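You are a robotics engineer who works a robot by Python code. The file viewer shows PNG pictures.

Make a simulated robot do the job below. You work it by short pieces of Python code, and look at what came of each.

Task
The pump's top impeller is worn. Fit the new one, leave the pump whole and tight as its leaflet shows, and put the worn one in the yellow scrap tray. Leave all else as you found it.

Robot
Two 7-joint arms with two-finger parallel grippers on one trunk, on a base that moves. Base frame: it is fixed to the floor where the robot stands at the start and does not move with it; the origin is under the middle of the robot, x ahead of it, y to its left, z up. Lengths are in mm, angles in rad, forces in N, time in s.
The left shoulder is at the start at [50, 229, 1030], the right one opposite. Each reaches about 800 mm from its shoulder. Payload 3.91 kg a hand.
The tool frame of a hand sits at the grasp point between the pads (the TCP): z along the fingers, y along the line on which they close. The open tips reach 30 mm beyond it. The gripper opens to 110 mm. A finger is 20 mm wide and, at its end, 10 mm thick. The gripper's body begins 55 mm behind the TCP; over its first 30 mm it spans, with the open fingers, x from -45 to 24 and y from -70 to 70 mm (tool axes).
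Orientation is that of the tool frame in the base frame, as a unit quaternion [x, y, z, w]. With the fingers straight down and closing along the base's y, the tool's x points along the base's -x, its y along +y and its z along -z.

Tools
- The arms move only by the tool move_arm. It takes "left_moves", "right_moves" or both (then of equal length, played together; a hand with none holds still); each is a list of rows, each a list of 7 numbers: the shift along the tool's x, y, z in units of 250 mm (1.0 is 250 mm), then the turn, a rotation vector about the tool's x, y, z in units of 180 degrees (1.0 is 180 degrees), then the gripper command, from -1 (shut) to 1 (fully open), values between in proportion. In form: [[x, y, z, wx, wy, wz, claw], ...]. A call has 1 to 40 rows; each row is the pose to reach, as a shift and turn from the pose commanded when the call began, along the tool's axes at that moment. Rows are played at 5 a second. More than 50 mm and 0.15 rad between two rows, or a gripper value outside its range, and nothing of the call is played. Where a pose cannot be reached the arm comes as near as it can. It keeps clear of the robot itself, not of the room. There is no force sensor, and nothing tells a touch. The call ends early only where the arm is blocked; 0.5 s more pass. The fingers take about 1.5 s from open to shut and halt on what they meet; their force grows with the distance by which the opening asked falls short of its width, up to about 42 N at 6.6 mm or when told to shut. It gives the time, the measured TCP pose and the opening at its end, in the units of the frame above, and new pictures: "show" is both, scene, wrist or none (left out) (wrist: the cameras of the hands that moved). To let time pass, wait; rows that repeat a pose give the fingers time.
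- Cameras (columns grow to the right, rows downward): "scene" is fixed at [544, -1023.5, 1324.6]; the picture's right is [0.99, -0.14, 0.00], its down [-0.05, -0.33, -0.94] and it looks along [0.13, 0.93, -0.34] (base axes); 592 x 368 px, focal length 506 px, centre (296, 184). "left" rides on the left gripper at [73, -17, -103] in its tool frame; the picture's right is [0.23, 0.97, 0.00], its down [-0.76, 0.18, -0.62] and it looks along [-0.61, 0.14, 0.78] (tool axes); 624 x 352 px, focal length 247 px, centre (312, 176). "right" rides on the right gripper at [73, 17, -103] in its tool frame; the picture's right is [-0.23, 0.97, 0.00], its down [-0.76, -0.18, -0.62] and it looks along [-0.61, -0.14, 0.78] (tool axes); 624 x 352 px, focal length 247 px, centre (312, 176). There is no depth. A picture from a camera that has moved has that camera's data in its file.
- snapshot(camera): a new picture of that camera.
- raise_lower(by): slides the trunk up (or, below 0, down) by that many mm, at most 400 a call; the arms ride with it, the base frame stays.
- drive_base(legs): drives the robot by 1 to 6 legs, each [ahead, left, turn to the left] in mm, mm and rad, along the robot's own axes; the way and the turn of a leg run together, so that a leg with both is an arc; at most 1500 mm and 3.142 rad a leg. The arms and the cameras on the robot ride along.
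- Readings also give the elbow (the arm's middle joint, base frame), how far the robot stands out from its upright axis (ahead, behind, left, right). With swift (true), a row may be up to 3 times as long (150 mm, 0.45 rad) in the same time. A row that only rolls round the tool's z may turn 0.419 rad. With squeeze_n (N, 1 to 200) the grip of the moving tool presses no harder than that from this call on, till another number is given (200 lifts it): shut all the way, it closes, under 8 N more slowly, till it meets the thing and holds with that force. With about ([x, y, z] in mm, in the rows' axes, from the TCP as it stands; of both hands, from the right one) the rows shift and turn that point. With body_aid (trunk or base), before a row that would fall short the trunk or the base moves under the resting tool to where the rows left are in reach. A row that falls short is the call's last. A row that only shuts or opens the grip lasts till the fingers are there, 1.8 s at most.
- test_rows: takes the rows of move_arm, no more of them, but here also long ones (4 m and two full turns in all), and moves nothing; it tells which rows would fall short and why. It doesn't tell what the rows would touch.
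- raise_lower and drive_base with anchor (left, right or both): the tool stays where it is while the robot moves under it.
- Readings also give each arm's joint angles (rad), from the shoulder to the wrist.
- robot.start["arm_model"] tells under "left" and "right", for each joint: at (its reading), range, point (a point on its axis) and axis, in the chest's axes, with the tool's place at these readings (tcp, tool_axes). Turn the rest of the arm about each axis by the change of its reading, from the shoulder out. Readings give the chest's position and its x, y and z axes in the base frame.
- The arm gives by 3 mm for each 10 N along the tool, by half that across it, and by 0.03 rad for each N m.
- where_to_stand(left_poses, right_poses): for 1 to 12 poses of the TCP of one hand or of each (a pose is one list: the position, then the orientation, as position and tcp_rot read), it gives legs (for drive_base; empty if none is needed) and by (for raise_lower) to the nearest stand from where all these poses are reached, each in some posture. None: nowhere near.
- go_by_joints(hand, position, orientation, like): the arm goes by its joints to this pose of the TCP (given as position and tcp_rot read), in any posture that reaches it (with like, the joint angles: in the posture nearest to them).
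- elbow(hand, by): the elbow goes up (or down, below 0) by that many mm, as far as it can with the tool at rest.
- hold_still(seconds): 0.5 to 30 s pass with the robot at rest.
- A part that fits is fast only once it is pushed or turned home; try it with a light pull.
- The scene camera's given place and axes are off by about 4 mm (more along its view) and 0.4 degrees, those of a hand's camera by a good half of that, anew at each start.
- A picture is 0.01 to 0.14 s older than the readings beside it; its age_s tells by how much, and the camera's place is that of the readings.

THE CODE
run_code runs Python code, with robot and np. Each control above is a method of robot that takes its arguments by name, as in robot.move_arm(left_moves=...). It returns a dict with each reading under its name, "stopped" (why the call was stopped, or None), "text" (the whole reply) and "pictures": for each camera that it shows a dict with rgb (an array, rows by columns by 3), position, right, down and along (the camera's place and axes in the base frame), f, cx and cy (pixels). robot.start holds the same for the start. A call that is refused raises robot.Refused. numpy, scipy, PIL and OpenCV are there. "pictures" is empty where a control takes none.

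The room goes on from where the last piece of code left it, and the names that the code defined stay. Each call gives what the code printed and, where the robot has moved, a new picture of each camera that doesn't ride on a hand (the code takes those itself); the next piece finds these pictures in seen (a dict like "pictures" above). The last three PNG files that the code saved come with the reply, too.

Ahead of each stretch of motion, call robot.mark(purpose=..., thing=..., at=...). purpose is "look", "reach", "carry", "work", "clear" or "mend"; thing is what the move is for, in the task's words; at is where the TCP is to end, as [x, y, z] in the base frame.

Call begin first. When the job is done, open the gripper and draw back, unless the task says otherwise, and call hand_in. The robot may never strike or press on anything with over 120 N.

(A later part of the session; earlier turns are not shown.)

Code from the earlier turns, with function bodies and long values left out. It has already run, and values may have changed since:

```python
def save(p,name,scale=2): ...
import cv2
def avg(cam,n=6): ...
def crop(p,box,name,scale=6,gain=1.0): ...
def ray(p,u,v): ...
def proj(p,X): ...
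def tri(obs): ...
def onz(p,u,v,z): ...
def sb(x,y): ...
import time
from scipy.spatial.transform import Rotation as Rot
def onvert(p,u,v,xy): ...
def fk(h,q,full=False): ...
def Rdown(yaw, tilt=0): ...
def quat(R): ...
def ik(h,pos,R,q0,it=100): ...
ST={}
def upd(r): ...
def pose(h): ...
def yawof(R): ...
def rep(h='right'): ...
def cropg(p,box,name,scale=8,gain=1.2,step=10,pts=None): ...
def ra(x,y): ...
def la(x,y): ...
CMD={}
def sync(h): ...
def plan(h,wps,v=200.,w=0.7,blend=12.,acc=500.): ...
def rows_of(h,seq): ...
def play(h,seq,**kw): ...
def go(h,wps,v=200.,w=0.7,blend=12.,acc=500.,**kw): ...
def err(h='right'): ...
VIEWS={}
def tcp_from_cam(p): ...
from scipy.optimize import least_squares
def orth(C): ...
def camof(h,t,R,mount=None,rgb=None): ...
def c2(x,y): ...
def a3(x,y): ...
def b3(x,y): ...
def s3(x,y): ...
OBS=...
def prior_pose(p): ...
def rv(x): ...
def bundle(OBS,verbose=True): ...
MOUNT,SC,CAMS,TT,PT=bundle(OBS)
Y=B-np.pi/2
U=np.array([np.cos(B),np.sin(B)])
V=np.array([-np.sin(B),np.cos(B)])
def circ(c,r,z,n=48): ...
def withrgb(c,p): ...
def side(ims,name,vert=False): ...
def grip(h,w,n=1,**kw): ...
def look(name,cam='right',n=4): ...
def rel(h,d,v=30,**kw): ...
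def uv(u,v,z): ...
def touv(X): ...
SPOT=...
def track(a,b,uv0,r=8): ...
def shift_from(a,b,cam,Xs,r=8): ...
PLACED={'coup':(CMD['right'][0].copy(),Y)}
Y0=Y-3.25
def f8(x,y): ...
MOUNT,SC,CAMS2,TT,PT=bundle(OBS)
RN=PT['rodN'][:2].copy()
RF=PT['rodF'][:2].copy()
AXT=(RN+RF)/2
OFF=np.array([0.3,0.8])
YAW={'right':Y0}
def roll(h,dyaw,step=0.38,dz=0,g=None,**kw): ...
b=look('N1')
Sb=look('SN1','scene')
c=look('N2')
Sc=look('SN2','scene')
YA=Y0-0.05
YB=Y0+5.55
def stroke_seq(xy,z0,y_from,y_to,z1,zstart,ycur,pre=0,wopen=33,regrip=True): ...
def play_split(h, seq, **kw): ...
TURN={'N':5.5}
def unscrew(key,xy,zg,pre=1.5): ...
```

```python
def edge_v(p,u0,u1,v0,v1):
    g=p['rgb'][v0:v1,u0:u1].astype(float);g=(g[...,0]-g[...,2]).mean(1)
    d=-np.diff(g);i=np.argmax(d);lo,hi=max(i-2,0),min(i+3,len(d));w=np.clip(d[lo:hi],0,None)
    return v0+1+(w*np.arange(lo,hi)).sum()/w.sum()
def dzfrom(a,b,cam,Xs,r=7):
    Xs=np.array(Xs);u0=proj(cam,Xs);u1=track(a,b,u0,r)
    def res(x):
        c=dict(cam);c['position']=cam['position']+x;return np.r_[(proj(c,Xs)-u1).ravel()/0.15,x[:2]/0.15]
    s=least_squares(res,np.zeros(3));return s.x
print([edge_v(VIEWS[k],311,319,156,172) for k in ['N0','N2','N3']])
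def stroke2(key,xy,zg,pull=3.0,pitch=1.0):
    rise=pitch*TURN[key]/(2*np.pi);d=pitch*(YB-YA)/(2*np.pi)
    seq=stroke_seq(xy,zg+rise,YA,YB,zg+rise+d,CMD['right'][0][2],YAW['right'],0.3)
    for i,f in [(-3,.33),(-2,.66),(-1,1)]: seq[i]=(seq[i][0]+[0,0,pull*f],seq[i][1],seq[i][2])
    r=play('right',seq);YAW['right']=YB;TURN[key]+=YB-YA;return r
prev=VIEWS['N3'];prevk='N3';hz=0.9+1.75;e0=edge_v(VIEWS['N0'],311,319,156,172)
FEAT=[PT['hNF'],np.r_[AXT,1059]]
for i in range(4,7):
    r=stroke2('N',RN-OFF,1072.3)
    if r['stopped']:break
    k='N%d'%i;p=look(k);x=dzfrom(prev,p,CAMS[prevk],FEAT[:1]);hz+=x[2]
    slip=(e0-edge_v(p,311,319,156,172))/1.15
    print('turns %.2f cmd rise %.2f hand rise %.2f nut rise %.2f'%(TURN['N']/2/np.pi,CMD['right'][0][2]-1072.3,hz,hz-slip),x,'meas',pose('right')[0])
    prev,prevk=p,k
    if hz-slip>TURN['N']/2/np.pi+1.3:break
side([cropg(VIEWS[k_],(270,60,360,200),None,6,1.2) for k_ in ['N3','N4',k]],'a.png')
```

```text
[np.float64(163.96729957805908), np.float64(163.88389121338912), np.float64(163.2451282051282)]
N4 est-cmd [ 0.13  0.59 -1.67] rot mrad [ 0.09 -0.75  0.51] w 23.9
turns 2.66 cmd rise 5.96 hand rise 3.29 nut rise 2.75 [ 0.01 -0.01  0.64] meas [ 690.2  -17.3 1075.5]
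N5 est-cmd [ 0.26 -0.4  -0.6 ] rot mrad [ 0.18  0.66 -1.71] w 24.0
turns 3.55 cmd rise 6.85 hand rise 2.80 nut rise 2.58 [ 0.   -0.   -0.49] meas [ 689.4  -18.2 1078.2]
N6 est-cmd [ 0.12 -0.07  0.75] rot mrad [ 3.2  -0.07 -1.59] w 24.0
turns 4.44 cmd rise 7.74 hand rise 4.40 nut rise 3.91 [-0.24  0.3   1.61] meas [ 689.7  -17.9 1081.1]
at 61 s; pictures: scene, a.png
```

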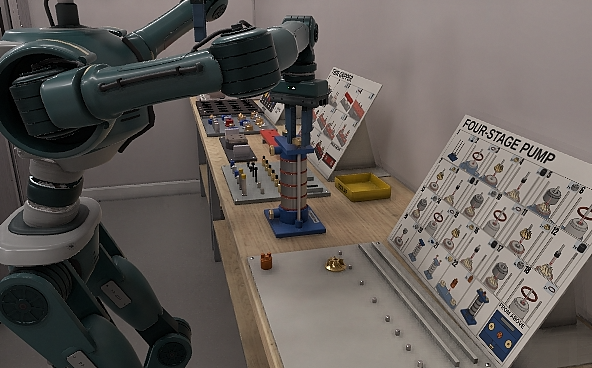

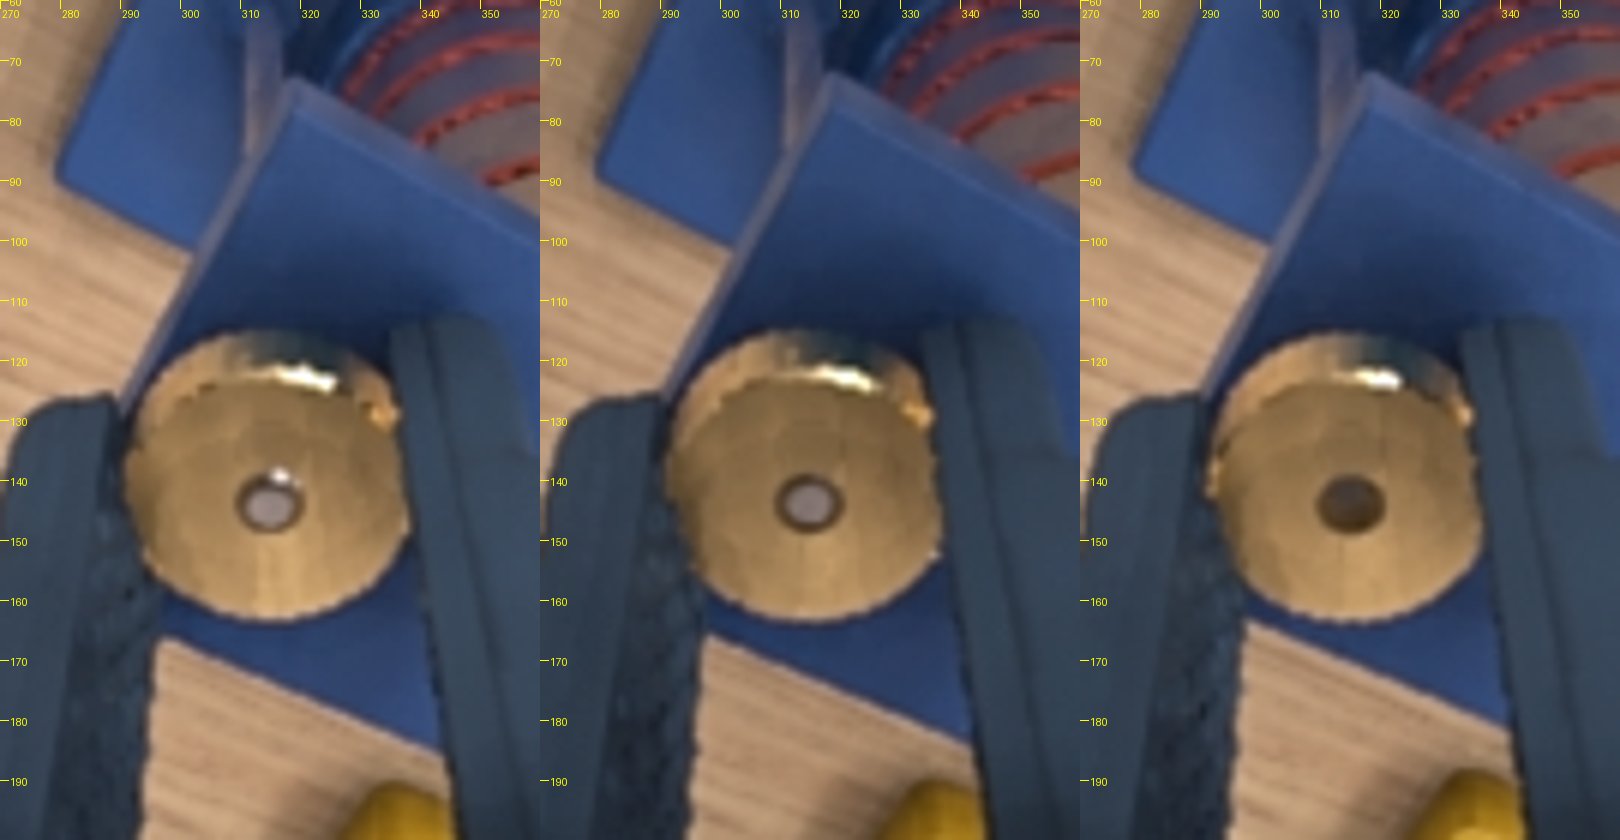

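```python
from scipy.ndimage import minimum_filter,map_coordinates,gaussian_filter,binary_dilation
AX=AXT.copy()   # refined pump axis (plate spots were stored in base coordinates)
def pixrays(c):
    u,v=np.meshgrid(np.arange(624)+.5,np.arange(352)+.5)
    return c['along']+c['right']*((u-c['cx'])/c['f'])[...,None]+c['down']*((v-c['cy'])/c['f'])[...,None]
M3=np.array([[*U,0],[*V,0],[0,0,1]])
def hit_box(o,D,lo,hi):
    with np.errstate(all='ignore'):
        t1=(np.array(lo)-o)/D;t2=(np.array(hi)-o)/D
    tn=np.minimum(t1,t2).max(-1);tf=np.maximum(t1,t2).min(-1);return np.where((tn<tf)&(tn>0),tn,np.inf)
def hit_cyl(o,D,c,r,z0,z1):
    ox,oy=o[0]-c[0],o[1]-c[1];a=D[...,0]**2+D[...,1]**2;b=ox*D[...,0]+oy*D[...,1];q=b*b-a*(ox*ox+oy*oy-r*r)
    s=np.sqrt(np.clip(q,0,None));ta,tb=(-b-s)/a,(-b+s)/a
    with np.errstate(all='ignore'): u1,u2=(z0-o[2])/D[...,2],(z1-o[2])/D[...,2]
    tn=np.maximum(ta,np.minimum(u1,u2));tf=np.minimum(tb,np.maximum(u1,u2));return np.where((q>0)&(tn<tf)&(tn>0),tn,np.inf)
def depth(c,head=True,top=1006,extra=()):
    o=M3@(c['position']-np.r_[AX,0]);D=pixrays(c)@M3.T
    L=[hit_box(o,D,(-135,-540,800),(370,900,849)),hit_box(o,D,(-130,-531,849),(150,-145,856.5)),hit_box(o,D,(-55,-69,849),(55,69,860.5)),
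       hit_cyl(o,D,(0,0),30.5,860,890),hit_cyl(o,D,(0,0),29,860,top),hit_cyl(o,D,(0,0),3,860,1059),hit_cyl(o,D,(0,48),3,860,1055),hit_cyl(o,D,(0,-48),3,860,1055),hit_box(o,D,(-52,-10,866),(-29,10,886))]
    if head: L+=[hit_box(o,D,(-29,-62,1031),(29,62,1040)),hit_cyl(o,D,(0,0),29,1000,1031),hit_box(o,D,(-52,-10,1012),(-29,10,1031))]
    for e in extra: L.append(hit_cyl(o,D,*e))
    return np.min(L,0)
def handmask(h,w,held_r=0):
    tc=camof(h,np.zeros(3),np.eye(3));m=np.zeros((352,624),np.uint8)
    for s in (1,-1):
        P=[[x,s*(w/2+y),z] for x in(-13,13) for y,z in[(-1,32),(14,32),(-1,-50),(24,-50),(21,8)]]
        cv2.fillConvexPoly(m,cv2.convexHull(np.int32(proj(tc,np.array(P)))),1)
    if held_r:
        P=np.r_[circ((0,0),held_r+2,40),circ((0,0),held_r+2,0)];cv2.fillConvexPoly(m,cv2.convexHull(np.int32(proj(tc,P))),1)
    poly=[[70,310],[120,238],[520,175],[592,245],[624,290],[624,352],[50,352]] if h=='right' else [[20,352],[70,220],[140,178],[500,230],[570,352]]
    cv2.fillPoly(m,[np.int32(poly)],1);return m>0
def feat(rgb,s):
    g=np.log(rgb.astype(float)+12);return np.stack([gaussian_filter(g[...,i],s)-gaussian_filter(g[...,i],4*s+2) for i in range(3)],-1)
def align(kref,knew,held_r=0,init=None,verbose=False,maskextra=None,**mk):
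    """pose of the TCP in view knew, given that of kref (EST)."""
    a,b=VIEWS[kref],VIEWS[knew];h=a['cam'];t0,R0_=EST[kref];c=camof(h,t0,R0_)
    d=minimum_filter(depth(c,**mk),3);X=c['position']+pixrays(c)*np.where(np.isfinite(d),d,1e3)[...,None]
    ma=binary_dilation(handmask(h,a['w'],held_r),iterations=4);mb=binary_dilation(handmask(h,b['w'],held_r),iterations=4)
    ok=np.isfinite(d)&~ma;ok[:3]=ok[-3:]=False;ok[:,:3]=ok[:,-3:]=False
    uvz=touv(X);ok&=(uvz[...,0]<175)&(uvz[...,1]<140)
    if maskextra is not None: ok&=maskextra(uvz)
    if init is None: t1=t0+b['cmd'][0]-a['cmd'][0];R1_=b['cmd'][1]@a['cmd'][1].T@R0_
    else: t1,R1_=init
    x=np.zeros(6)
    for s in (2.0,0.8):
        Fa,Fb=feat(a['rgb'],s),feat(b['rgb'],s)
        gm=np.hypot(*np.gradient(Fa,axis=(0,1))).sum(-1)
        sel=ok&(gm>np.percentile(gm[ok],70));Xs=X[sel];fa=Fa[sel]
        wt=np.where(Xs[:,2]>950,1.5,1.)[:,None]
        u=proj(camof(h,t1+x[:3],rv(x[3:]/1000)@R1_),Xs);ins=(u[:,0]>4)&(u[:,0]<620)&(u[:,1]>4)&(u[:,1]<348)
        ins[ins]&=~mb[u[ins,1].astype(int),u[ins,0].astype(int)];Xs,fa,wt=Xs[ins],fa[ins],wt[ins]
        def res(x):
            u=proj(camof(h,t1+x[:3],rv(x[3:]/1000)@R1_),Xs)-.5
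            return ((np.stack([map_coordinates(Fb[...,i],[u[:,1],u[:,0]],order=1,mode='nearest') for i in range(3)],-1)-fa)*wt).ravel()
        o=least_squares(lambda y:res(y-100),x+100,loss='cauchy',f_scale=0.03,diff_step=5e-4,max_nfev=25);x=o.x-100
    t,R=t1+x[:3],rv(x[3:]/1000)@R1_;EST[knew]=(t,R);CAMS[knew]=camof(h,t,R)
    print(knew,'vs',kref,'shift',t-t0,'| pos',t,'-cmd',t-b['cmd'][0],'rot-cmd',Rot.from_matrix(R@b['cmd'][1].T).as_rotvec()*1000,'rms %.3f'%np.sqrt(np.mean(o.fun**2)))
    return t,R
EST={k:v for k,v in TT.items()}
EST['N3']=VIEWS['N3']['est']
t0=time.time()
for k in ['N2','N4','N5','N6']: align('N3',k,held_r=15,extra=[((0,48),14,1043,1053)])
print(time.time()-t0)
for k in ['R4','R5','R6','R7']: align('R3',k,held_r=13,extra=[((0,48),14,1043,1053),((0,-48),14,1043,1053)],maskextra=lambda q:np.hypot(q[...,0],q[...,1]+5)>25)
```

```text
N2 vs N3 shift [ 0.27  0.22 -2.21] | pos [ 689.59  -17.5  1073.2 ] -cmd [ 0.28  0.67 -0.1 ] rot-cmd [ 2.28 -1.82  4.88] rms 0.050
N4 vs N3 shift [0.2  0.15 0.38] | pos [ 689.52  -17.57 1075.79] -cmd [ 0.21  0.6  -2.47] rot-cmd [ 0.79 -1.64 -1.01] rms 0.034
N5 vs N3 shift [-0.22 -0.36  1.72] | pos [ 689.1   -18.08 1077.12] -cmd [-0.2   0.09 -2.02] rot-cmd [ 1.   -0.14 -1.14] rms 0.031
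N6 vs N3 shift [-0.89 -0.62  5.03] | pos [ 688.43  -18.34 1080.43] -cmd [-0.87 -0.17  0.39] rot-cmd [ 5.85  0.08 -2.54] rms 0.041
9.813832759857178
R4 vs R3 shift [ -0.67  -2.78 -33.44] | pos [ 684.12   32.5  1078.53] -cmd [0.72 1.7  0.53] rot-cmd [ 4.33  0.81 -1.35] rms 0.114
R5 vs R3 shift [ -0.66  -2.67 -33.39] | pos [ 684.14   32.61 1078.57] -cmd [0.74 1.81 0.57] rot-cmd [ 4.6   0.79 -0.81] rms 0.108
R6 vs R3 shift [ -0.57  -2.65 -31.38] | pos [ 684.23   32.63 1080.59] -cmd [ 0.83  1.83 -2.41] rot-cmd [ 4.49  2.8  -0.42] rms 0.102
R7 vs R3 shift [-0.53 -2.91 -4.77] | pos [ 684.27   32.37 1107.2 ] -cmd [ 0.87  1.57 -0.8 ] rot-cmd [ 4.98  0.47 -0.89] rms 0.065
at 61 s; pictures: none, as the robot has not moved
```

```python
ZP=856.5
def check(h,seq):
    t=robot.test_rows(**{h+'_moves':[[float(x) for x in r] for r in rows_of(h,seq[:40])]})['text']
    if 'every row' not in t: print(t)
    return 'every row' in t
def gos(h,wps,**kw):
    k={a:kw.pop(a) for a in ['v','w','blend','acc'] if a in kw}
    seq=plan(h,wps,**k)
    assert check(h,seq),'out of reach'
    r=play(h,seq,**kw)
    ys=[w[1] for w in wps if w[1] is not None and np.isscalar(w[1])]
    if ys: YAW[h]=ys[-1]
    return r
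spot=uv(*SPOT['nutN'],0)[:2]
robot.mark(purpose='carry',thing="near thumb nut",at=[*spot,889])
gos('right',[((*(RN-OFF),1097),YB)],v=40);err()
p=look('N7');align('N6','N7',held_r=15,extra=[((0,48),14,1043,1053)])
gos('right',[((*(RN-OFF),1110),YB),(uv(-30,-170,1105),0.0),((*spot,1020),-0.7),((*spot,900),Y)],v=160,w=0.72,blend=12);err()
q=look('N8')
side([cropg(VIEWS[k_],(230,40,400,200),None,5,1.2) for k_ in ['N7','N8']],'a.png')
```

```text
meas-cmd [-0.3   0.97 -0.2 ] [0.0063, 0.0006, -0.003] w 24.0 t 62.0
N7 est-cmd [-0.01  0.41 -0.17] rot mrad [ 3.69  0.79 -2.23] w 24.0
N7 vs N6 shift [ 0.35  0.21 16.7 ] | pos [ 688.78  -18.13 1097.14] -cmd [-0.52  0.04  0.14] rot-cmd [ 6.49  0.16 -2.75] rms 0.063
  meas-cmd [0.05 1.69 0.8 ] [0.0013, 0.0015, -0.0033] w 24.0 t 66.0
N8 est-cmd [-0.19  0.99  0.66] rot mrad [ 0.95  0.19 -2.11] w 24.0
at 66 s; pictures: scene, a.png
```

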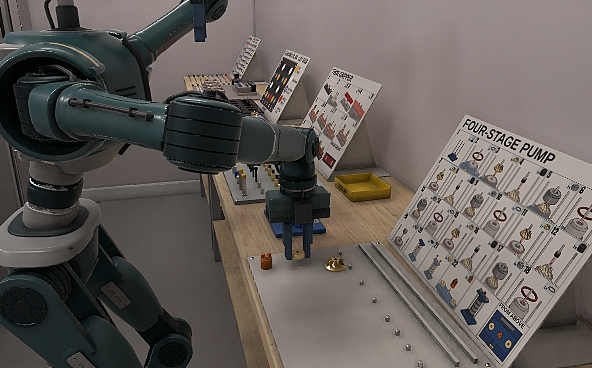

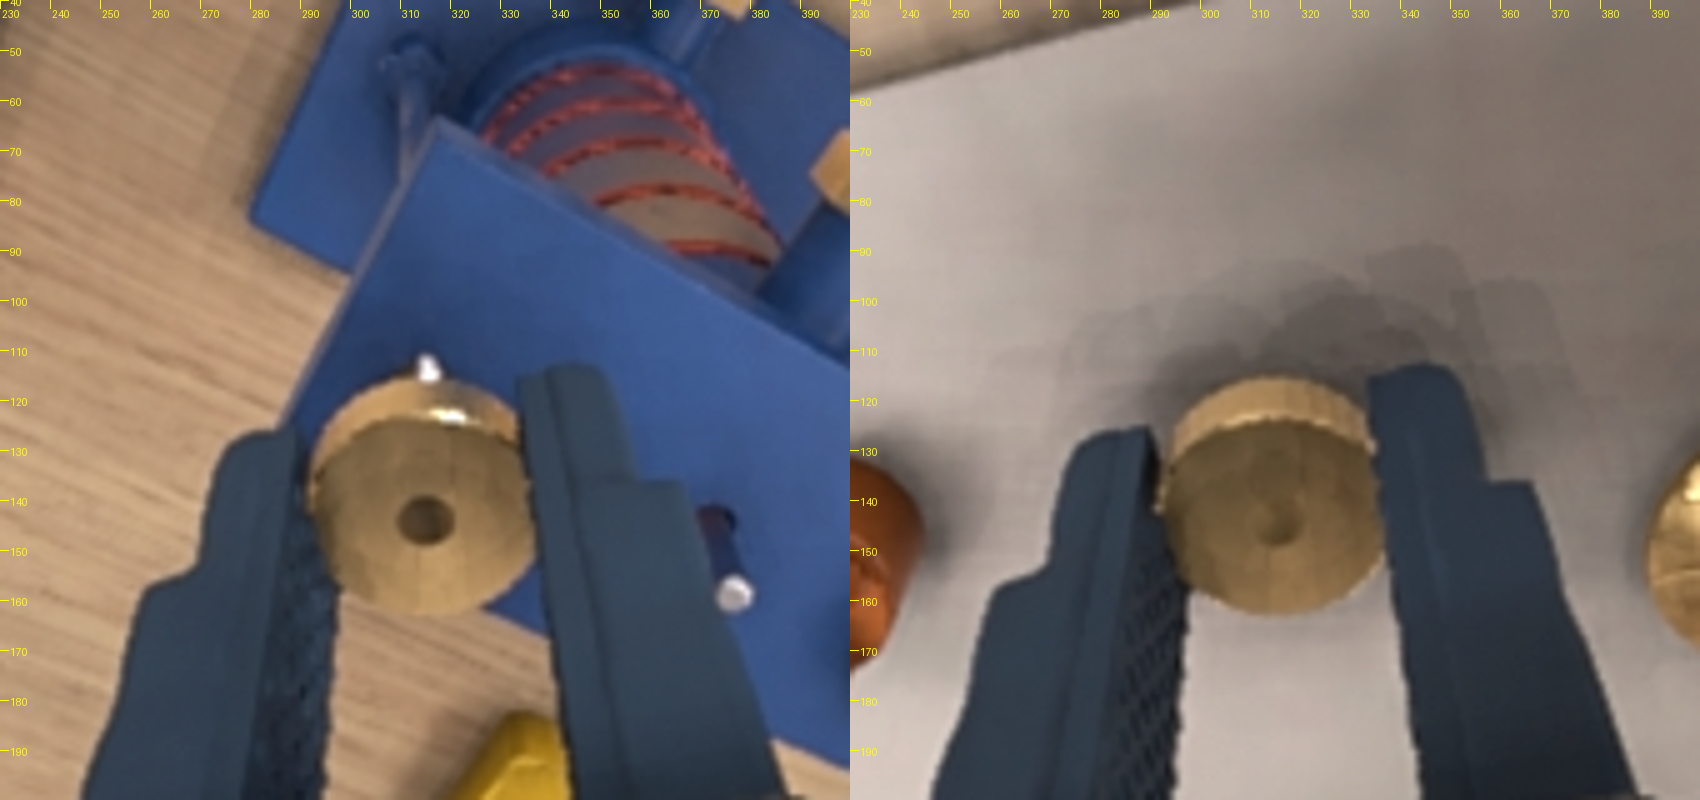

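```python
gos('right',[((*spot,888),Y)],v=25);err()
look('N9');PLACED['nutN']=(CMD['right'][0].copy(),Y)
robot.mark(purpose='clear',thing="near thumb nut",at=[*spot,930])
grip('right',37);look('N10')
robot.mark(purpose='reach',thing="far thumb nut",at=[*RF,1072.5])
seq=plan('right',[((*spot,960),Y,37),(uv(-35,-185,1095),Y-1.0,37),(uv(-5,0,1115),Y-2.6,38),((*(RF-OFF),1098),YA,38)],v=150,w=0.72,blend=12)
check('right',seq)
side([cropg(VIEWS[k_],(230,40,400,200),None,5,1.2) for k_ in ['N9','N10']],'a.png')
ch=np.array(ST['chest position'])
print(ik('right',np.r_[RF,1072]-ch,Rdown(YA),[2.28,0.2,-2.18,1.56,-0.83,1.25,2.59]),ik('right',np.r_[RF,1072]-ch,Rdown(YB),[1.79,0.35,-1.59,1.59,-1.36,1.62,-2.73]))
```

```text
meas-cmd [-0.45  0.89  0.9 ] [0.0015, -0.0013, -0.0019] w 24.0 t 67.0
N9 est-cmd [-0.17  0.31  0.79] rot mrad [ 1.01 -1.2  -1.14] w 24.0
N10 est-cmd [-0.71  0.7   0.43] rot mrad [-0.4  -0.91 -1.65] w 36.8
right hand would fall short: row 26, 27 (row 26: joint 7 at its end (1 is at the shoulder); short by 3.0 mm and 0.367 rad; another posture of the arm reaches the last pose; with body_aid the robot looks for a place from which the rows are in reach)
(array([ 2.2 , -0.06, -2.13,  1.38, -0.79,  1.22,  2.73]), np.float64(1.570491331488047e-05)) (array([ 1.79,  0.06, -1.59,  1.38, -1.36,  1.61, -2.66]), np.float64(2.511784686394891e-05))
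at 68 s; pictures: scene, a.png
```

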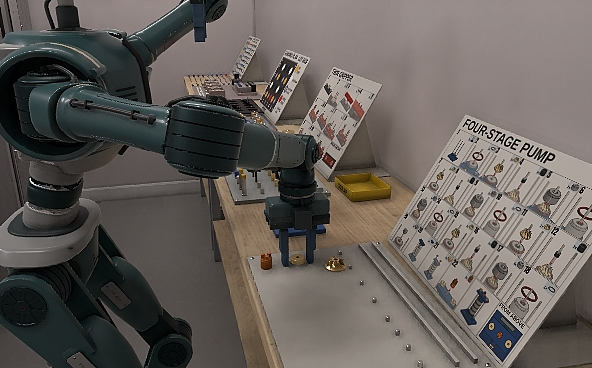

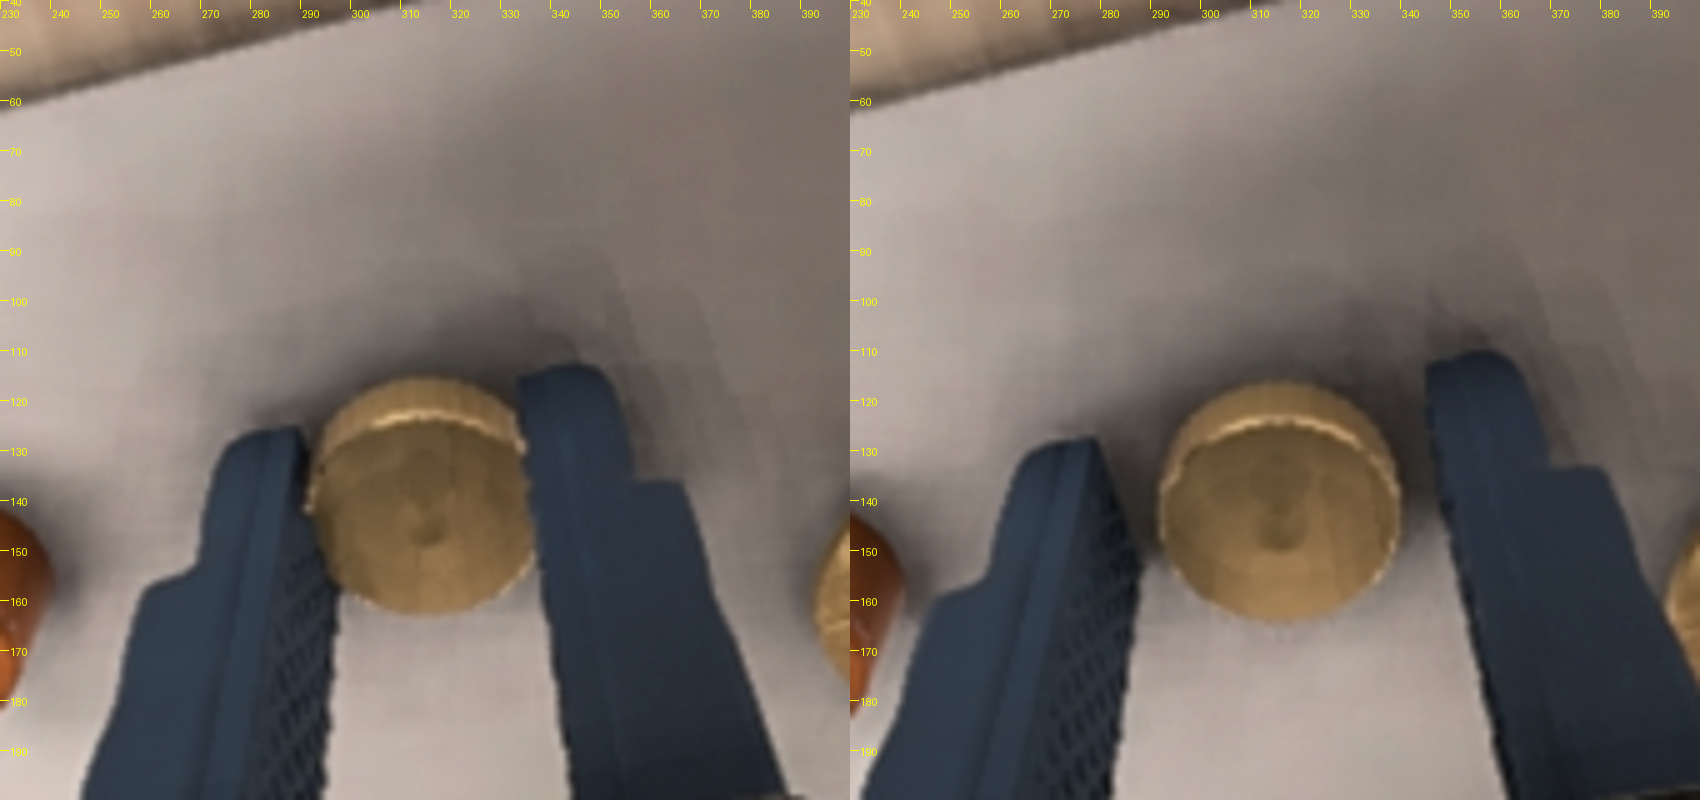

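```python
gos('right',[((*spot,960),Y,37),(uv(-35,-185,1095),Y-0.9,37),(uv(-5,0,1115),Y-2.3,38),((*(RF-OFF),1100),YA+0.5,38)],v=150,w=0.72,blend=12);err();rep()
print([l for l in ST['text'].split('\n') if 'allow' in l])
a=look('F0')
cropg(a,(200,0,450,220),'a.png',6,pts=proj(CAMS['F0'],np.r_[circ(RF,13.7,1053),circ(RF,2,1055,12),circ(AX,3,1059,12),circ(RN,2,1055,12)]))
```

```text
meas-cmd [-0.49  1.66  1.3 ] [0.0017, -0.0011, -0.006] w 36.8 t 72.8
right pos [ 678.2   79.  1101.3] yaw 2.014 z [0.0011, 0.0017, -1.0] w 36.8 q [ 2.04  0.03 -1.84  1.36 -1.05  1.45  2.36] chest [232.9, 20.2, 1181.0] t 72.8 stop None
["right joints allow a turn about the tool's z of: [1.047, -5.411]"]
F0 est-cmd [-0.2   0.67  1.03] rot mrad [ 0.22 -0.88 -3.52] w 36.8
at 73 s; pictures: scene, a.png
```

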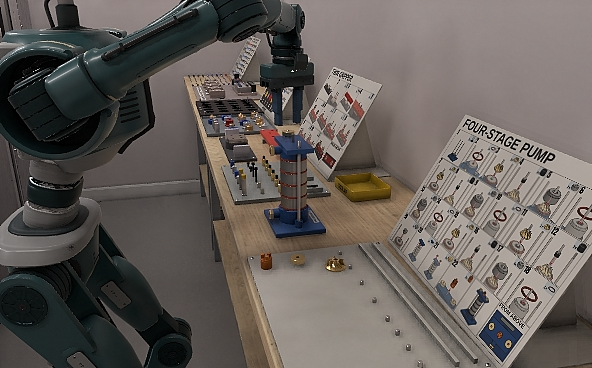

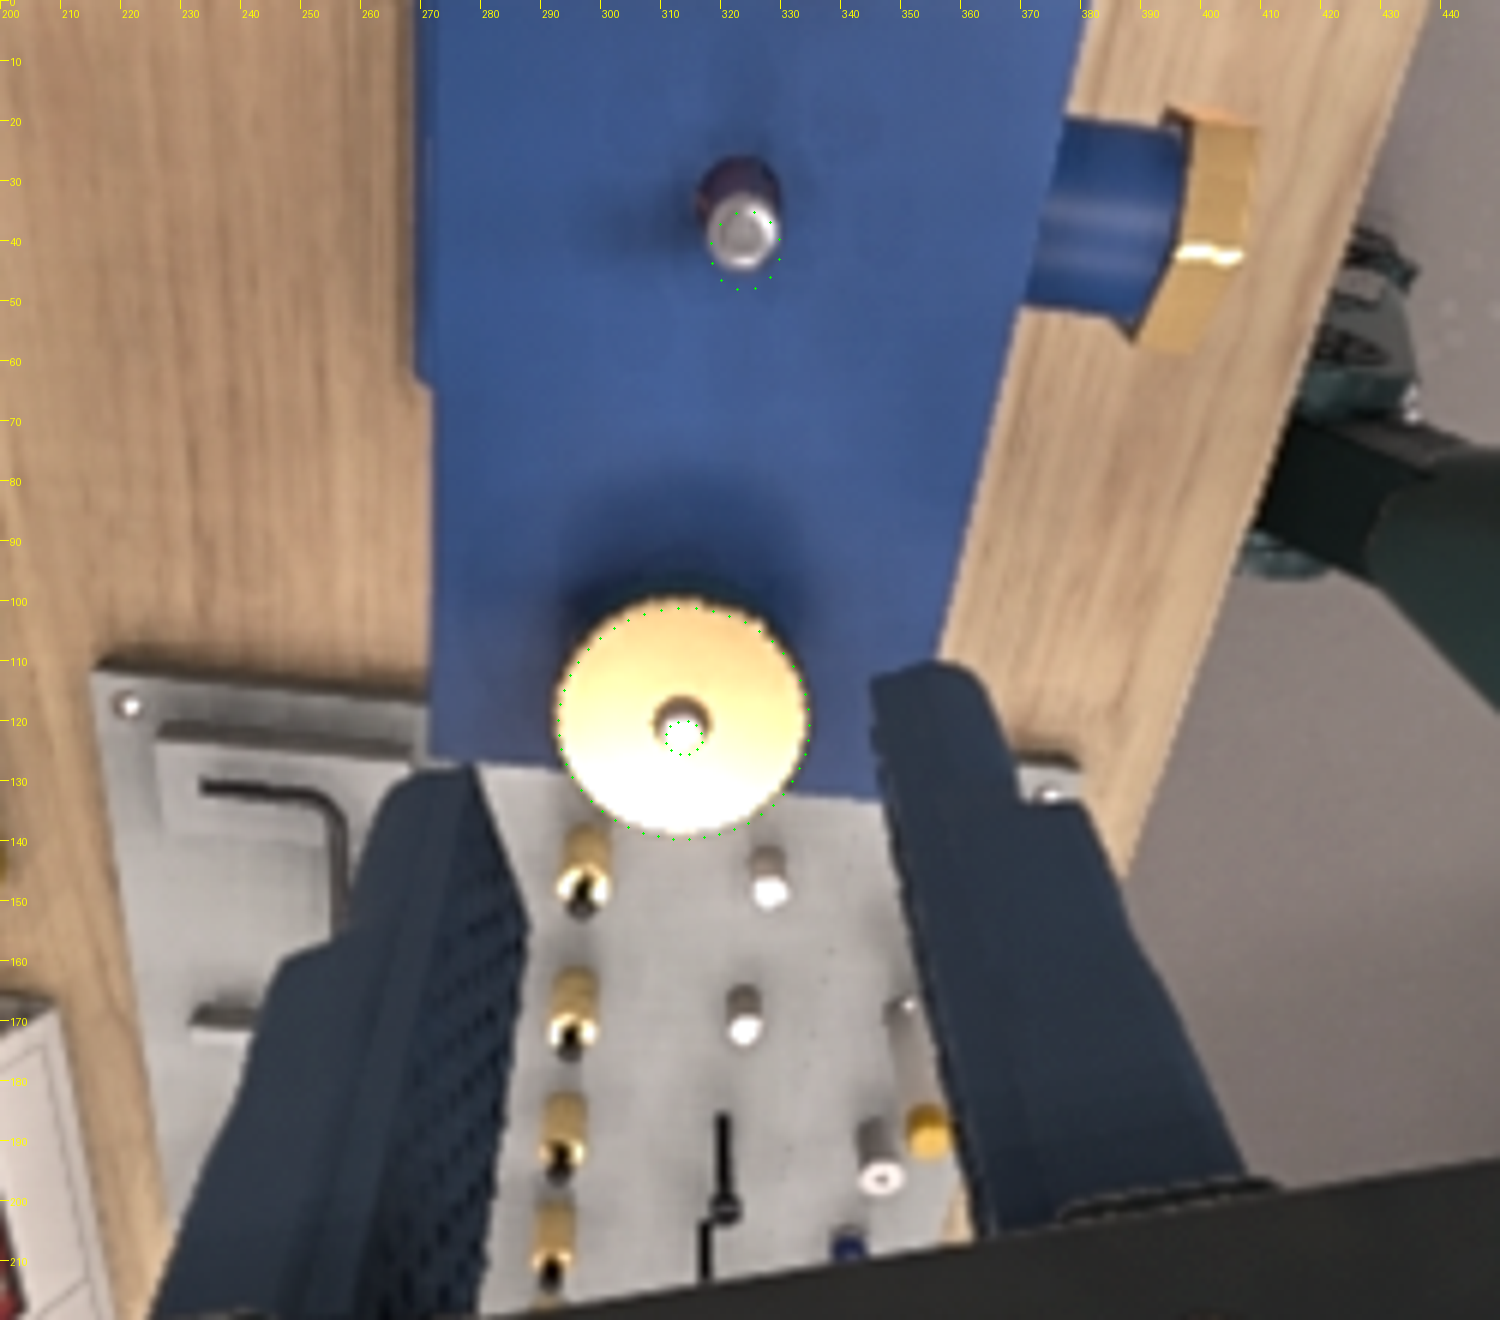

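```python
def f6(x,y): return (200+x/6,y/6)
OBS['rodF']['F0']=f6(682,733)
OBS['shaft']={'F0':f6(742,235),'R11':f8(640,1364),'N2':(230+787/5,20+793/5),'N7':(230+733/5,40+595/5),'N1':(270+381/8,90+968/8)}
OBS['rodN']['N2']=(314.8,145.8);OBS['rodN']['N0']=(314.7,146.6);OBS['rodN']['N1']=(314.7,146.8)
OBS['scr3']['F0']=f6(1050,796);OBS['scr4']['F0']=f6(130,704)
OBS['hNF']['N2']=(230+432/5,20+287/5);OBS['hNB']['N2']=(230+315/5,20+731/5);OBS['hNB'].pop('N2')
OBS['bNB']['N2']=(230+249/5,20+357/5)
OBS['bNB']['N0']=(230+134/4,226/4);OBS['bNF']['N0']=(230+508/4,82/4);OBS['bFF']['N0']=(230+594/4,514/4);OBS['hNB']['N0']=(230+126/4,510/4)
OBS['bNB']['N1']=(230+(897-760)/4,160/4);OBS['bNF']['N1']=(230+(1291-760)/4,141/4);OBS['hNB']['N1']=(230+(893-760)/4,453/4);OBS['hNF']['N1']=(230+(1299-760)/4,438/4)
OBS['bNB']['N7']=(230+249/5,40+218/5);OBS['hNF']['N7']=(230+438/5,40+137/5)
MOUNT,SC,CAMS2,TT,PT=bundle(OBS);CAMS.update(CAMS2);EST.update(TT)
print((PT['rodF']+PT['rodN'])/2,np.linalg.norm(PT['rodF']-PT['rodN']))
```

```text
cost 61.567292383956456 n 295 mountR [-1.36 -1.58  2.51  3.16 -0.59  0.98] mountL [-1.21 -3.18 -3.24 -0.72  3.21 -0.59] scene [ 1.32  7.7  -2.47  1.48  3.5  -0.75] gap 1.546113860145739
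F0 [ 678.08   78.51 1101.04] (array([-0.61,  1.17,  1.04]), array([ 0.57, -1.06, -4.18]))
L1 [ 497.21  135.33 1278.29] 
N0 [ 689.65  -17.55 1072.59] (array([0.35, 0.62, 0.29]), array([-1.2 , -0.67, -0.26]))
N1 [ 689.56  -17.58 1072.4 ] (array([0.26, 0.59, 0.1 ]), array([ 0.23,  0.88, -2.97]))
N2 [ 690.17  -17.52 1072.9 ] (array([ 0.87,  0.65, -0.4 ]), array([ 0.98, -0.97,  3.25]))
N7 [ 689.25  -18.19 1097.13] (array([-0.05, -0.02,  0.13]), array([ 4.57,  0.03, -2.11]))
R0 [ 330.46 -121.3  1178.9 ] 
R1 [ 563.69 -100.4  1328.91] 
R11 [ 688.98  -16.5  1100.61] (array([0.18, 0.9 , 0.61]), array([-3.53, -0.82, -1.87]))
R2 [ 659.83    5.45 1169.71] (array([-0.17,  0.45, -0.29]), array([ 1.12, -0.23,  0.68]))
R3 [ 684.86   35.23 1111.98] (array([ 1.36,  0.73, -0.02]), array([ 4.71, -0.2 , -3.03]))
R8 [ 604.37 -172.3   904.76] (array([-0.93,  1.25, -0.24]), array([ 4.  , -0.26, -1.43]))
rodF [ 679.03   78.01 1055.04] {'R1': [0.5, 0.4], 'L1': [0.1, 0.3], 'R2': [-0.4, -0.1], 'R3': [-0.0, -0.0], 'F0': [-0.1, -0.1]}
rodN [ 689.82  -17.54 1055.09] {'R1': [-0.1, 0.6], 'R2': [0.2, 0.0], 'R3': [0.3, 0.4], 'S0': [0.3, 0.2], 'R11': [0.2, 0.1], 'N2': [0.5, -0.2], 'N0': [0.1, -0.1], 'N1': [-0.1, -0.2]}
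hFF [ 648.57   88.5  1038.44] {'L1': [-0.5, 0.5], 'R3': [-0.0, -0.1], 'S0': [-0.7, 0.4]}
hFB [ 706.1    95.09 1040.35] {'L1': [0.1, -0.1], 'R2': [0.1, -0.2], 'R3': [0.1, 0.2]}
hNF [ 662.47  -34.6  1039.98] {'R1': [-0.2, -0.6], 'R2': [0.5, 0.0], 'R3': [-0.1, -0.2], 'S0': [-0.1, -0.3], 'R11': [0.1, 0.7], 'N2': [-0.6, 0.2], 'N1': [0.0, -0.0], 'N7': [-0.1, -0.6]}
hNB [ 720.    -28.22 1039.58] {'R1': [-0.1, -0.0], 'R2': [-0.3, -0.0], 'S0': [0.2, 0.4], 'R11': [-0.2, -0.0], 'N0': [0.0, 0.2], 'N1': [0.1, 0.1]}
scr1 [ 580.49 -136.2   857.09] {'R1': [0.2, 0.1], 'L1': [0.5, 0.0], 'R0': [-0.0, -0.1], 'S0': [-0.0, 0.1], 'R2': [0.2, 0.4], 'R8': [-0.2, 0.2]}
scr2 [ 841.08 -107.88  856.38] {'R1': [0.4, -0.0], 'S0': [-0.0, 0.1], 'R2': [-0.2, 0.0], 'R3': [0.1, 0.1]}
impB [ 733.62 -192.01  872.15] {'R1': [0.0, 0.2], 'L1': [0.3, -0.1], 'S0': [-0.1, 0.1], 'R2': [0.1, 0.0], 'R3': [-0.1, 0.2], 'R8': [0.0, 0.0]}
bNF [636.68 -44.45 860.07] {'R1': [0.3, -0.6], 'L1': [0.3, -0.9], 'S0': [0.6, -0.4], 'R2': [-0.1, -0.0], 'R0': [-0.1, 0.3], 'R11': [-0.1, 0.1], 'N0': [-0.5, -0.6], 'N1': [0.1, 0.3]}
bFF [622.34  91.87 861.46] {'R1': [-0.3, -0.3], 'L1': [-0.8, -0.2], 'S0': [-0.1, -0.1], 'R3': [0.2, -0.2], 'R11': [-0.1, -0.0], 'N0': [0.1, 0.4]}
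bNB [746.52 -32.89 860.37] {'R1': [-0.1, -0.2], 'S0': [0.1, -0.3], 'R3': [-0.1, -0.2], 'R11': [-0.2, -0.7], 'N2': [0.2, -0.0], 'N0': [0.2, 0.0], 'N1': [-0.1, -0.2], 'N7': [0.1, 0.5]}
peg1 [ 751.43 -142.6   866.19] {'R8': [-0.0, -0.0], 'R2': [-0.4, -0.3], 'L1': [0.0, 0.4], 'R1': [0.1, 0.5]}
jaw [ 685.02   23.28 1070.33] {'R2': [0.0, 0.2], 'R3': [-0.1, -0.1]}
pc1 [ 570.99 -128.84  855.91] {'R8': [0.1, -0.2], 'R2': [0.2, -0.0], 'R1': [-0.5, 0.0], 'L1': [-0.4, -0.3], 'S0': [-0.2, -0.2]}
scr3 [561.05 169.73 859.68] {'R11': [0.0, -0.0], 'L1': [-0.1, -0.0], 'R0': [0.0, -0.0], 'F0': [-0.1, 0.1]}
scr4 [794.16 196.23 856.61] {'R11': [0.3, -0.1], 'L1': [0.2, 0.2], 'R1': [-0.2, 0.2], 'F0': [-0.0, -0.0]}
shaft [ 684.34   29.95 1058.87] {'F0': [0.2, 0.2], 'R11': [-0.1, -0.4], 'N2': [-0.1, -0.0], 'N7': [-0.0, 0.3], 'N1': [0.0, 0.0]}
[ 684.43   30.24 1055.07] 96.15732006309591
at 73 s; pictures: none, as the robot has not moved
```

```python
RN=np.array([689.7,-17.6]);RF=np.array([679.1,77.9]);AX=np.array([684.4,30.1])
XF=RF-np.array([0.1,0.9]);XN=RN-np.array([0.35,0.6])
gos('right',[((*XF,1072.2),YA,35)],v=40,w=0.7);err()
grip('right',0);err();look('F1')
robot.mark(purpose='work',thing="far thumb nut",at=[*RF,1078])
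seq=stroke_seq(XF,1072.2,YA,YB,1073.1,1072.2,YA,0,regrip=False)
r=play('right',seq);YAW['right']=YB;TURN['F']=YB-YA;err();rep()
look('F2')
for i in range(3):
    if r['stopped']:break
    r=stroke2('F',XF,1072.2,pull=0);err()
if not r['stopped']:
    look('F3');r=stroke2('F',XF,1072.2,pull=3);err();look('F4')
    EST['F2']=VIEWS['F2']['est']
    for k in ['F3','F4']: align('F2',k,held_r=15)
side([cropg(VIEWS[k_],(260,60,370,200),None,5,1.2) for k_ in ['F2','F3','F4']],'a.png')
```

```text
meas-cmd [-0.2  0.8  1. ] [-0.0014, 0.0014, -0.0033] w 35.0 t 73.9
  meas-cmd [ 0.2 -0.5  0. ] [0.0, 0.0, -0.0033] w 25.4 t 74.7
F1 est-cmd [0.08 0.03 0.28] rot mrad [-1.31 -0.16 -2.15] w 25.4
  meas-cmd [-1.2  0.4  0. ] [0.0018, 0.0008, -0.0012] w 25.4 t 78.0
right pos [ 677.8   77.4 1073.1] yaw 0.836 z [-0.0008, 0.0018, -1.0] w 25.4 q [ 1.72  0.07 -1.5   1.39 -1.44  1.67 -2.64] chest [233.3, 21.7, 1181.8] t 78.0 stop None
F2 est-cmd [-0.44  0.22  0.14] rot mrad [ 0.9  -0.15 -0.76] w 25.4
  meas-cmd [0.4  2.   1.72] [-0.0008, 0.0018, 0.0033] w 24.2 t 85.4
  meas-cmd [-0.7   1.2   1.03] [0.001, 0.0026, -0.003] w 24.2 t 92.7
  meas-cmd [-0.4   1.1  -0.07] [0.0018, 0.0008, 0.0007] w 24.2 t 100.0
F3 est-cmd [0.02 0.61 0.73] rot mrad [0.83 0.36 0.31] w 24.2
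  meas-cmd [1.6  0.5  1.44] [0.0063, 0.0006, 0.0078] w 24.0 t 107.3
F4 est-cmd [0.86 0.55 0.96] rot mrad [3.73 0.36 4.78] w 24.0
F3 vs F2 shift [ 0.25 -0.09  3.55] | pos [ 678.81   77.13 1076.78] -cmd [-0.19  0.13  0.72] rot-cmd [ 1.05  2.43 -0.75] rms 0.067
F4 vs F2 shift [ 0.7  -0.01  6.8 ] | pos [ 679.26   77.21 1080.03] -cmd [0.26 0.21 0.08] rot-cmd [3.24 3.19 2.7 ] rms 0.084
at 107 s; pictures: scene, a.png
```

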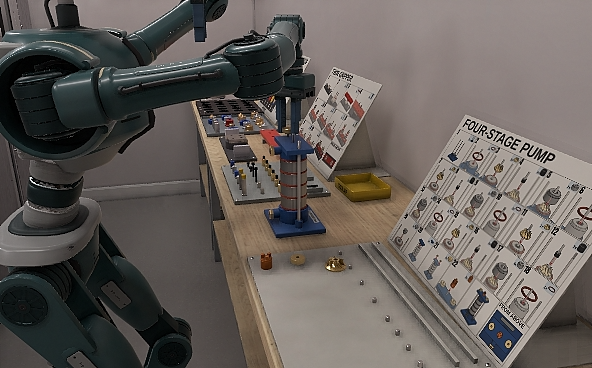

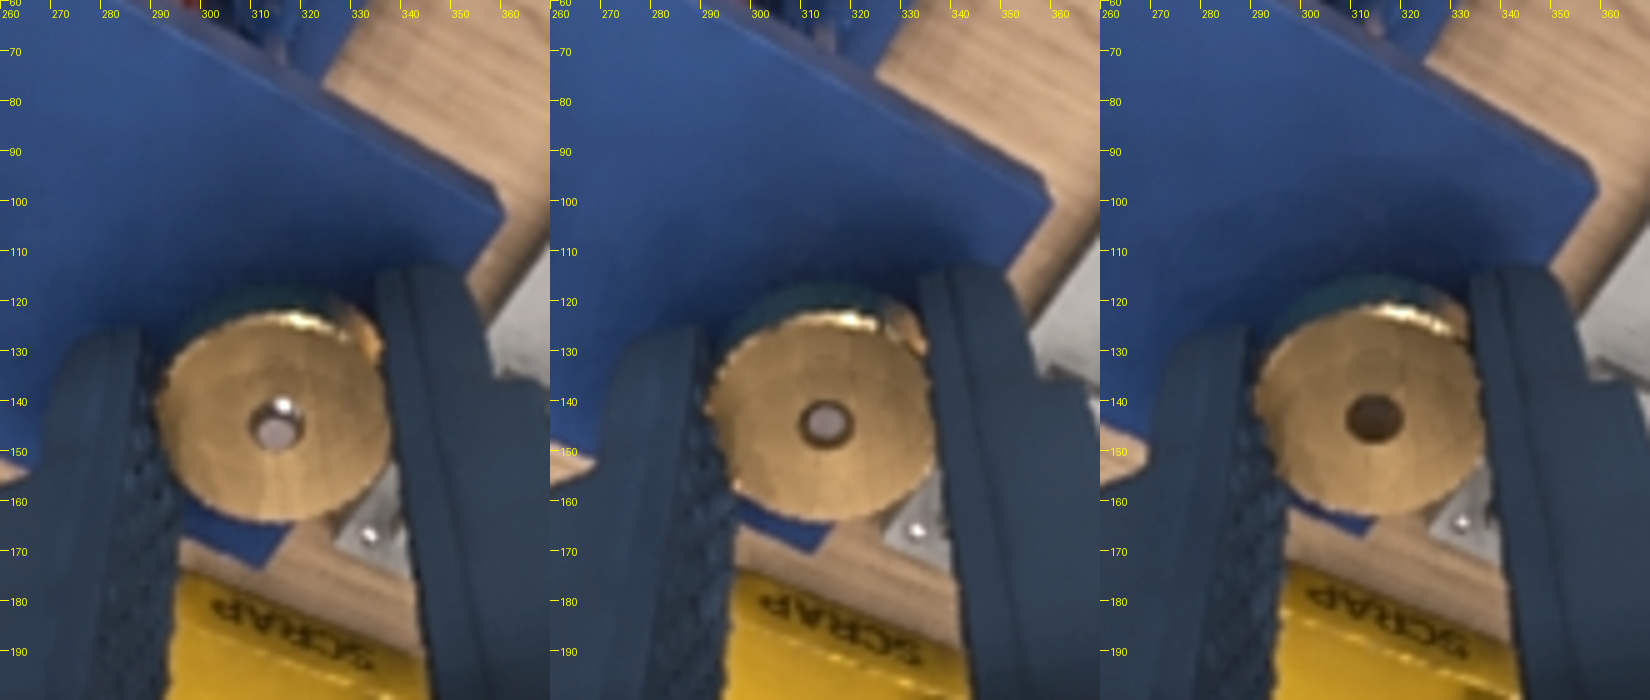

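```python
spot=uv(*SPOT['nutF'],0)[:2]
robot.mark(purpose='carry',thing="far thumb nut",at=[*spot,889])
gos('right',[((*XF,1097),YB)],v=40);err()
look('F5');align('F4','F5',held_r=15)
gos('right',[((*XF,1112),YB),(uv(-60,-170,1112),-0.2),((*spot,1010),-1.0),((*spot,900),Y)],v=180,w=0.72,blend=12)
gos('right',[((*spot,888.3),Y)],v=25);err()
look('F6');PLACED['nutF']=(CMD['right'][0].copy(),Y)
robot.mark(purpose='clear',thing="far thumb nut",at=[*spot,930])
grip('right',37);look('F7')
side([cropg(VIEWS[k_],(250,60,380,200),None,4,1.2) for k_ in ['F5','F6','F7']],'a.png')
def ucirc(u,z,r,n=24):
    a=np.linspace(0,2*np.pi,n,endpoint=False);return np.array([uv(u,r*np.cos(t),z+r*np.sin(t)) for t in a])
def urect(u0,u1,v0,v1,z,n=12):
    s=np.linspace(0,1,n);return np.array([uv(u,v0+(v1-v0)*t,z) for u in(u0,u1) for t in s]+[uv(u0+(u1-u0)*t,v,z) for v in(v0,v1) for t in s])
pts=np.r_[ucirc(-30,1020,8),ucirc(-45,1020,11),ucirc(-52,1020,11),urect(-29,29,-62,62,1040),urect(-29,29,-62,62,1031),circ(AX,29,1008),circ(AX,29,1004.5),circ(AX,29,979.5),circ(AX,29,976)]
side([cropg(VIEWS['S7'],(262,125,322,185),None,14,1.4,pts=proj(SC,pts)),cropg(VIEWS['R2'],(290,10,350,70),None,14,pts=proj(CAMS['R2'],pts))],'b.png')
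```

```text
meas-cmd [-0.3  0.3  0.1] [0.0055, 0.0024, 0.0015] w 24.0 t 108.3
F5 est-cmd [-0.48  0.12  0.51] rot mrad [3.35 1.69 1.75] w 24.0
F5 vs F4 shift [-0.73  0.46 16.98] | pos [ 678.53   77.67 1097.01] -cmd [-0.47  0.67  0.01] rot-cmd [3.45 3.85 0.83] rms 0.086
  meas-cmd [-2.35  2.38  1.5 ] [-0.0002, 0.0028, -0.0005] w 24.0 t 113.5
F6 est-cmd [-0.89  1.3   0.69] rot mrad [-0.8   1.3   0.21] w 24.0
F7 est-cmd [-0.07  0.95 -0.16] rot mrad [-0.17  1.94  0.22] w 37.0
at 115 s; pictures: scene, a.png, b.png
```

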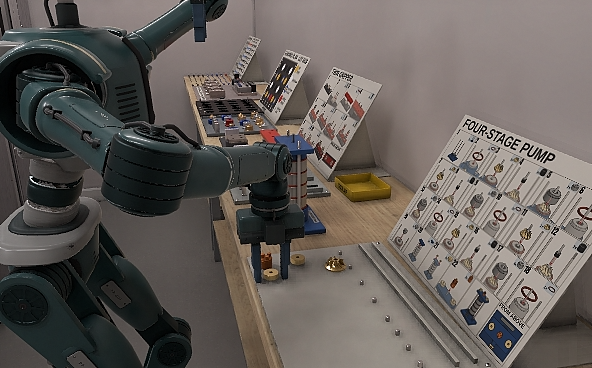

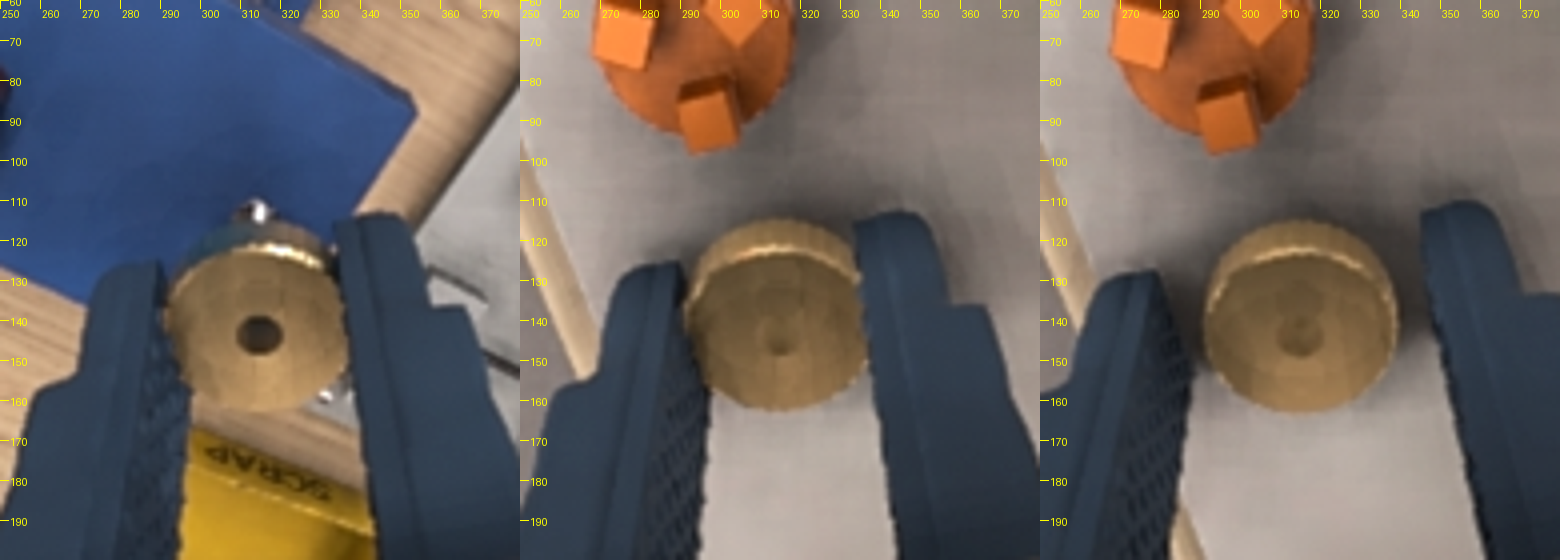

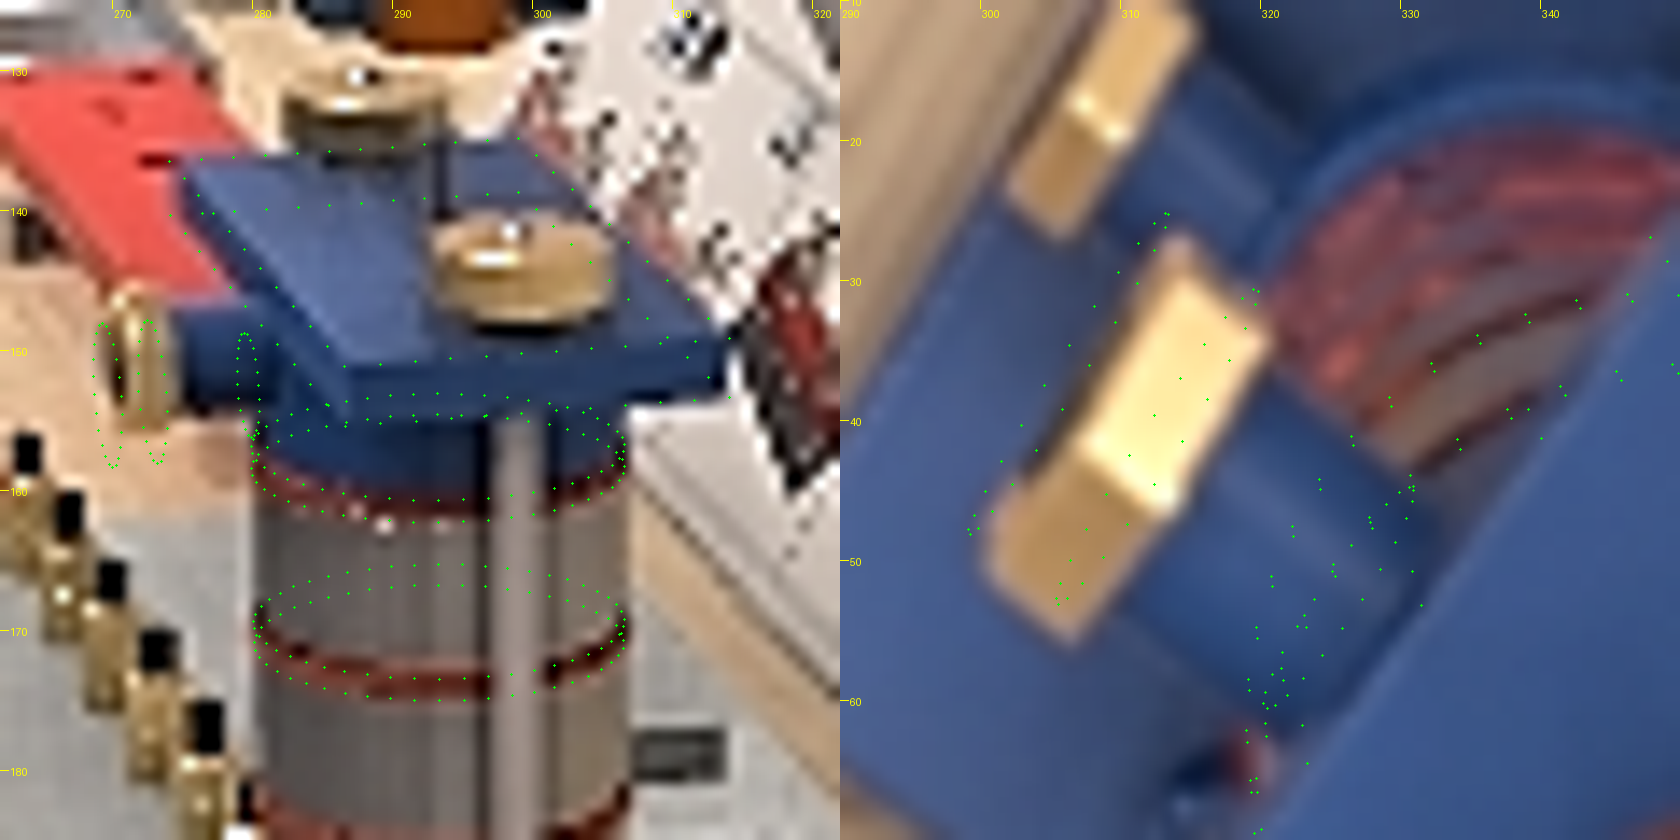

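```python
def uhex(u,z,r,ph=0): return np.array([uv(u,r*np.cos(t+ph),z+r*np.sin(t+ph)) for t in np.arange(6)*np.pi/3])
pts=np.r_[ucirc(-30,1025,8),ucirc(-43,1025,8),uhex(-43.5,1025,11,np.pi/6),uhex(-50,1025,11,np.pi/6),urect(-29,29,-62,62,1040)]
ims=[cropg(VIEWS['R2'],(290,15,350,75),None,9,pts=proj(CAMS['R2'],pts)),cropg(VIEWS['R3'],(240,90,300,150),None,9,pts=proj(CAMS['R3'],pts)),cropg(VIEWS['F0'],(360,5,420,65),None,9,pts=proj(CAMS['F0'],pts))]
side(ims,'a.png')
ims=[cropg(VIEWS['N0'],(360,125,420,185),None,9,pts=proj(CAMS['N0'],pts)),cropg(VIEWS['N7'],(370,50,430,110),None,9,pts=proj(CAMS['N7'],pts)),cropg(VIEWS['S7'],(262,135,292,165),None,18,1.4,pts=proj(SC,pts))]
side(ims,'b.png')
```

```text
at 115 s; pictures: a.png, b.png
```

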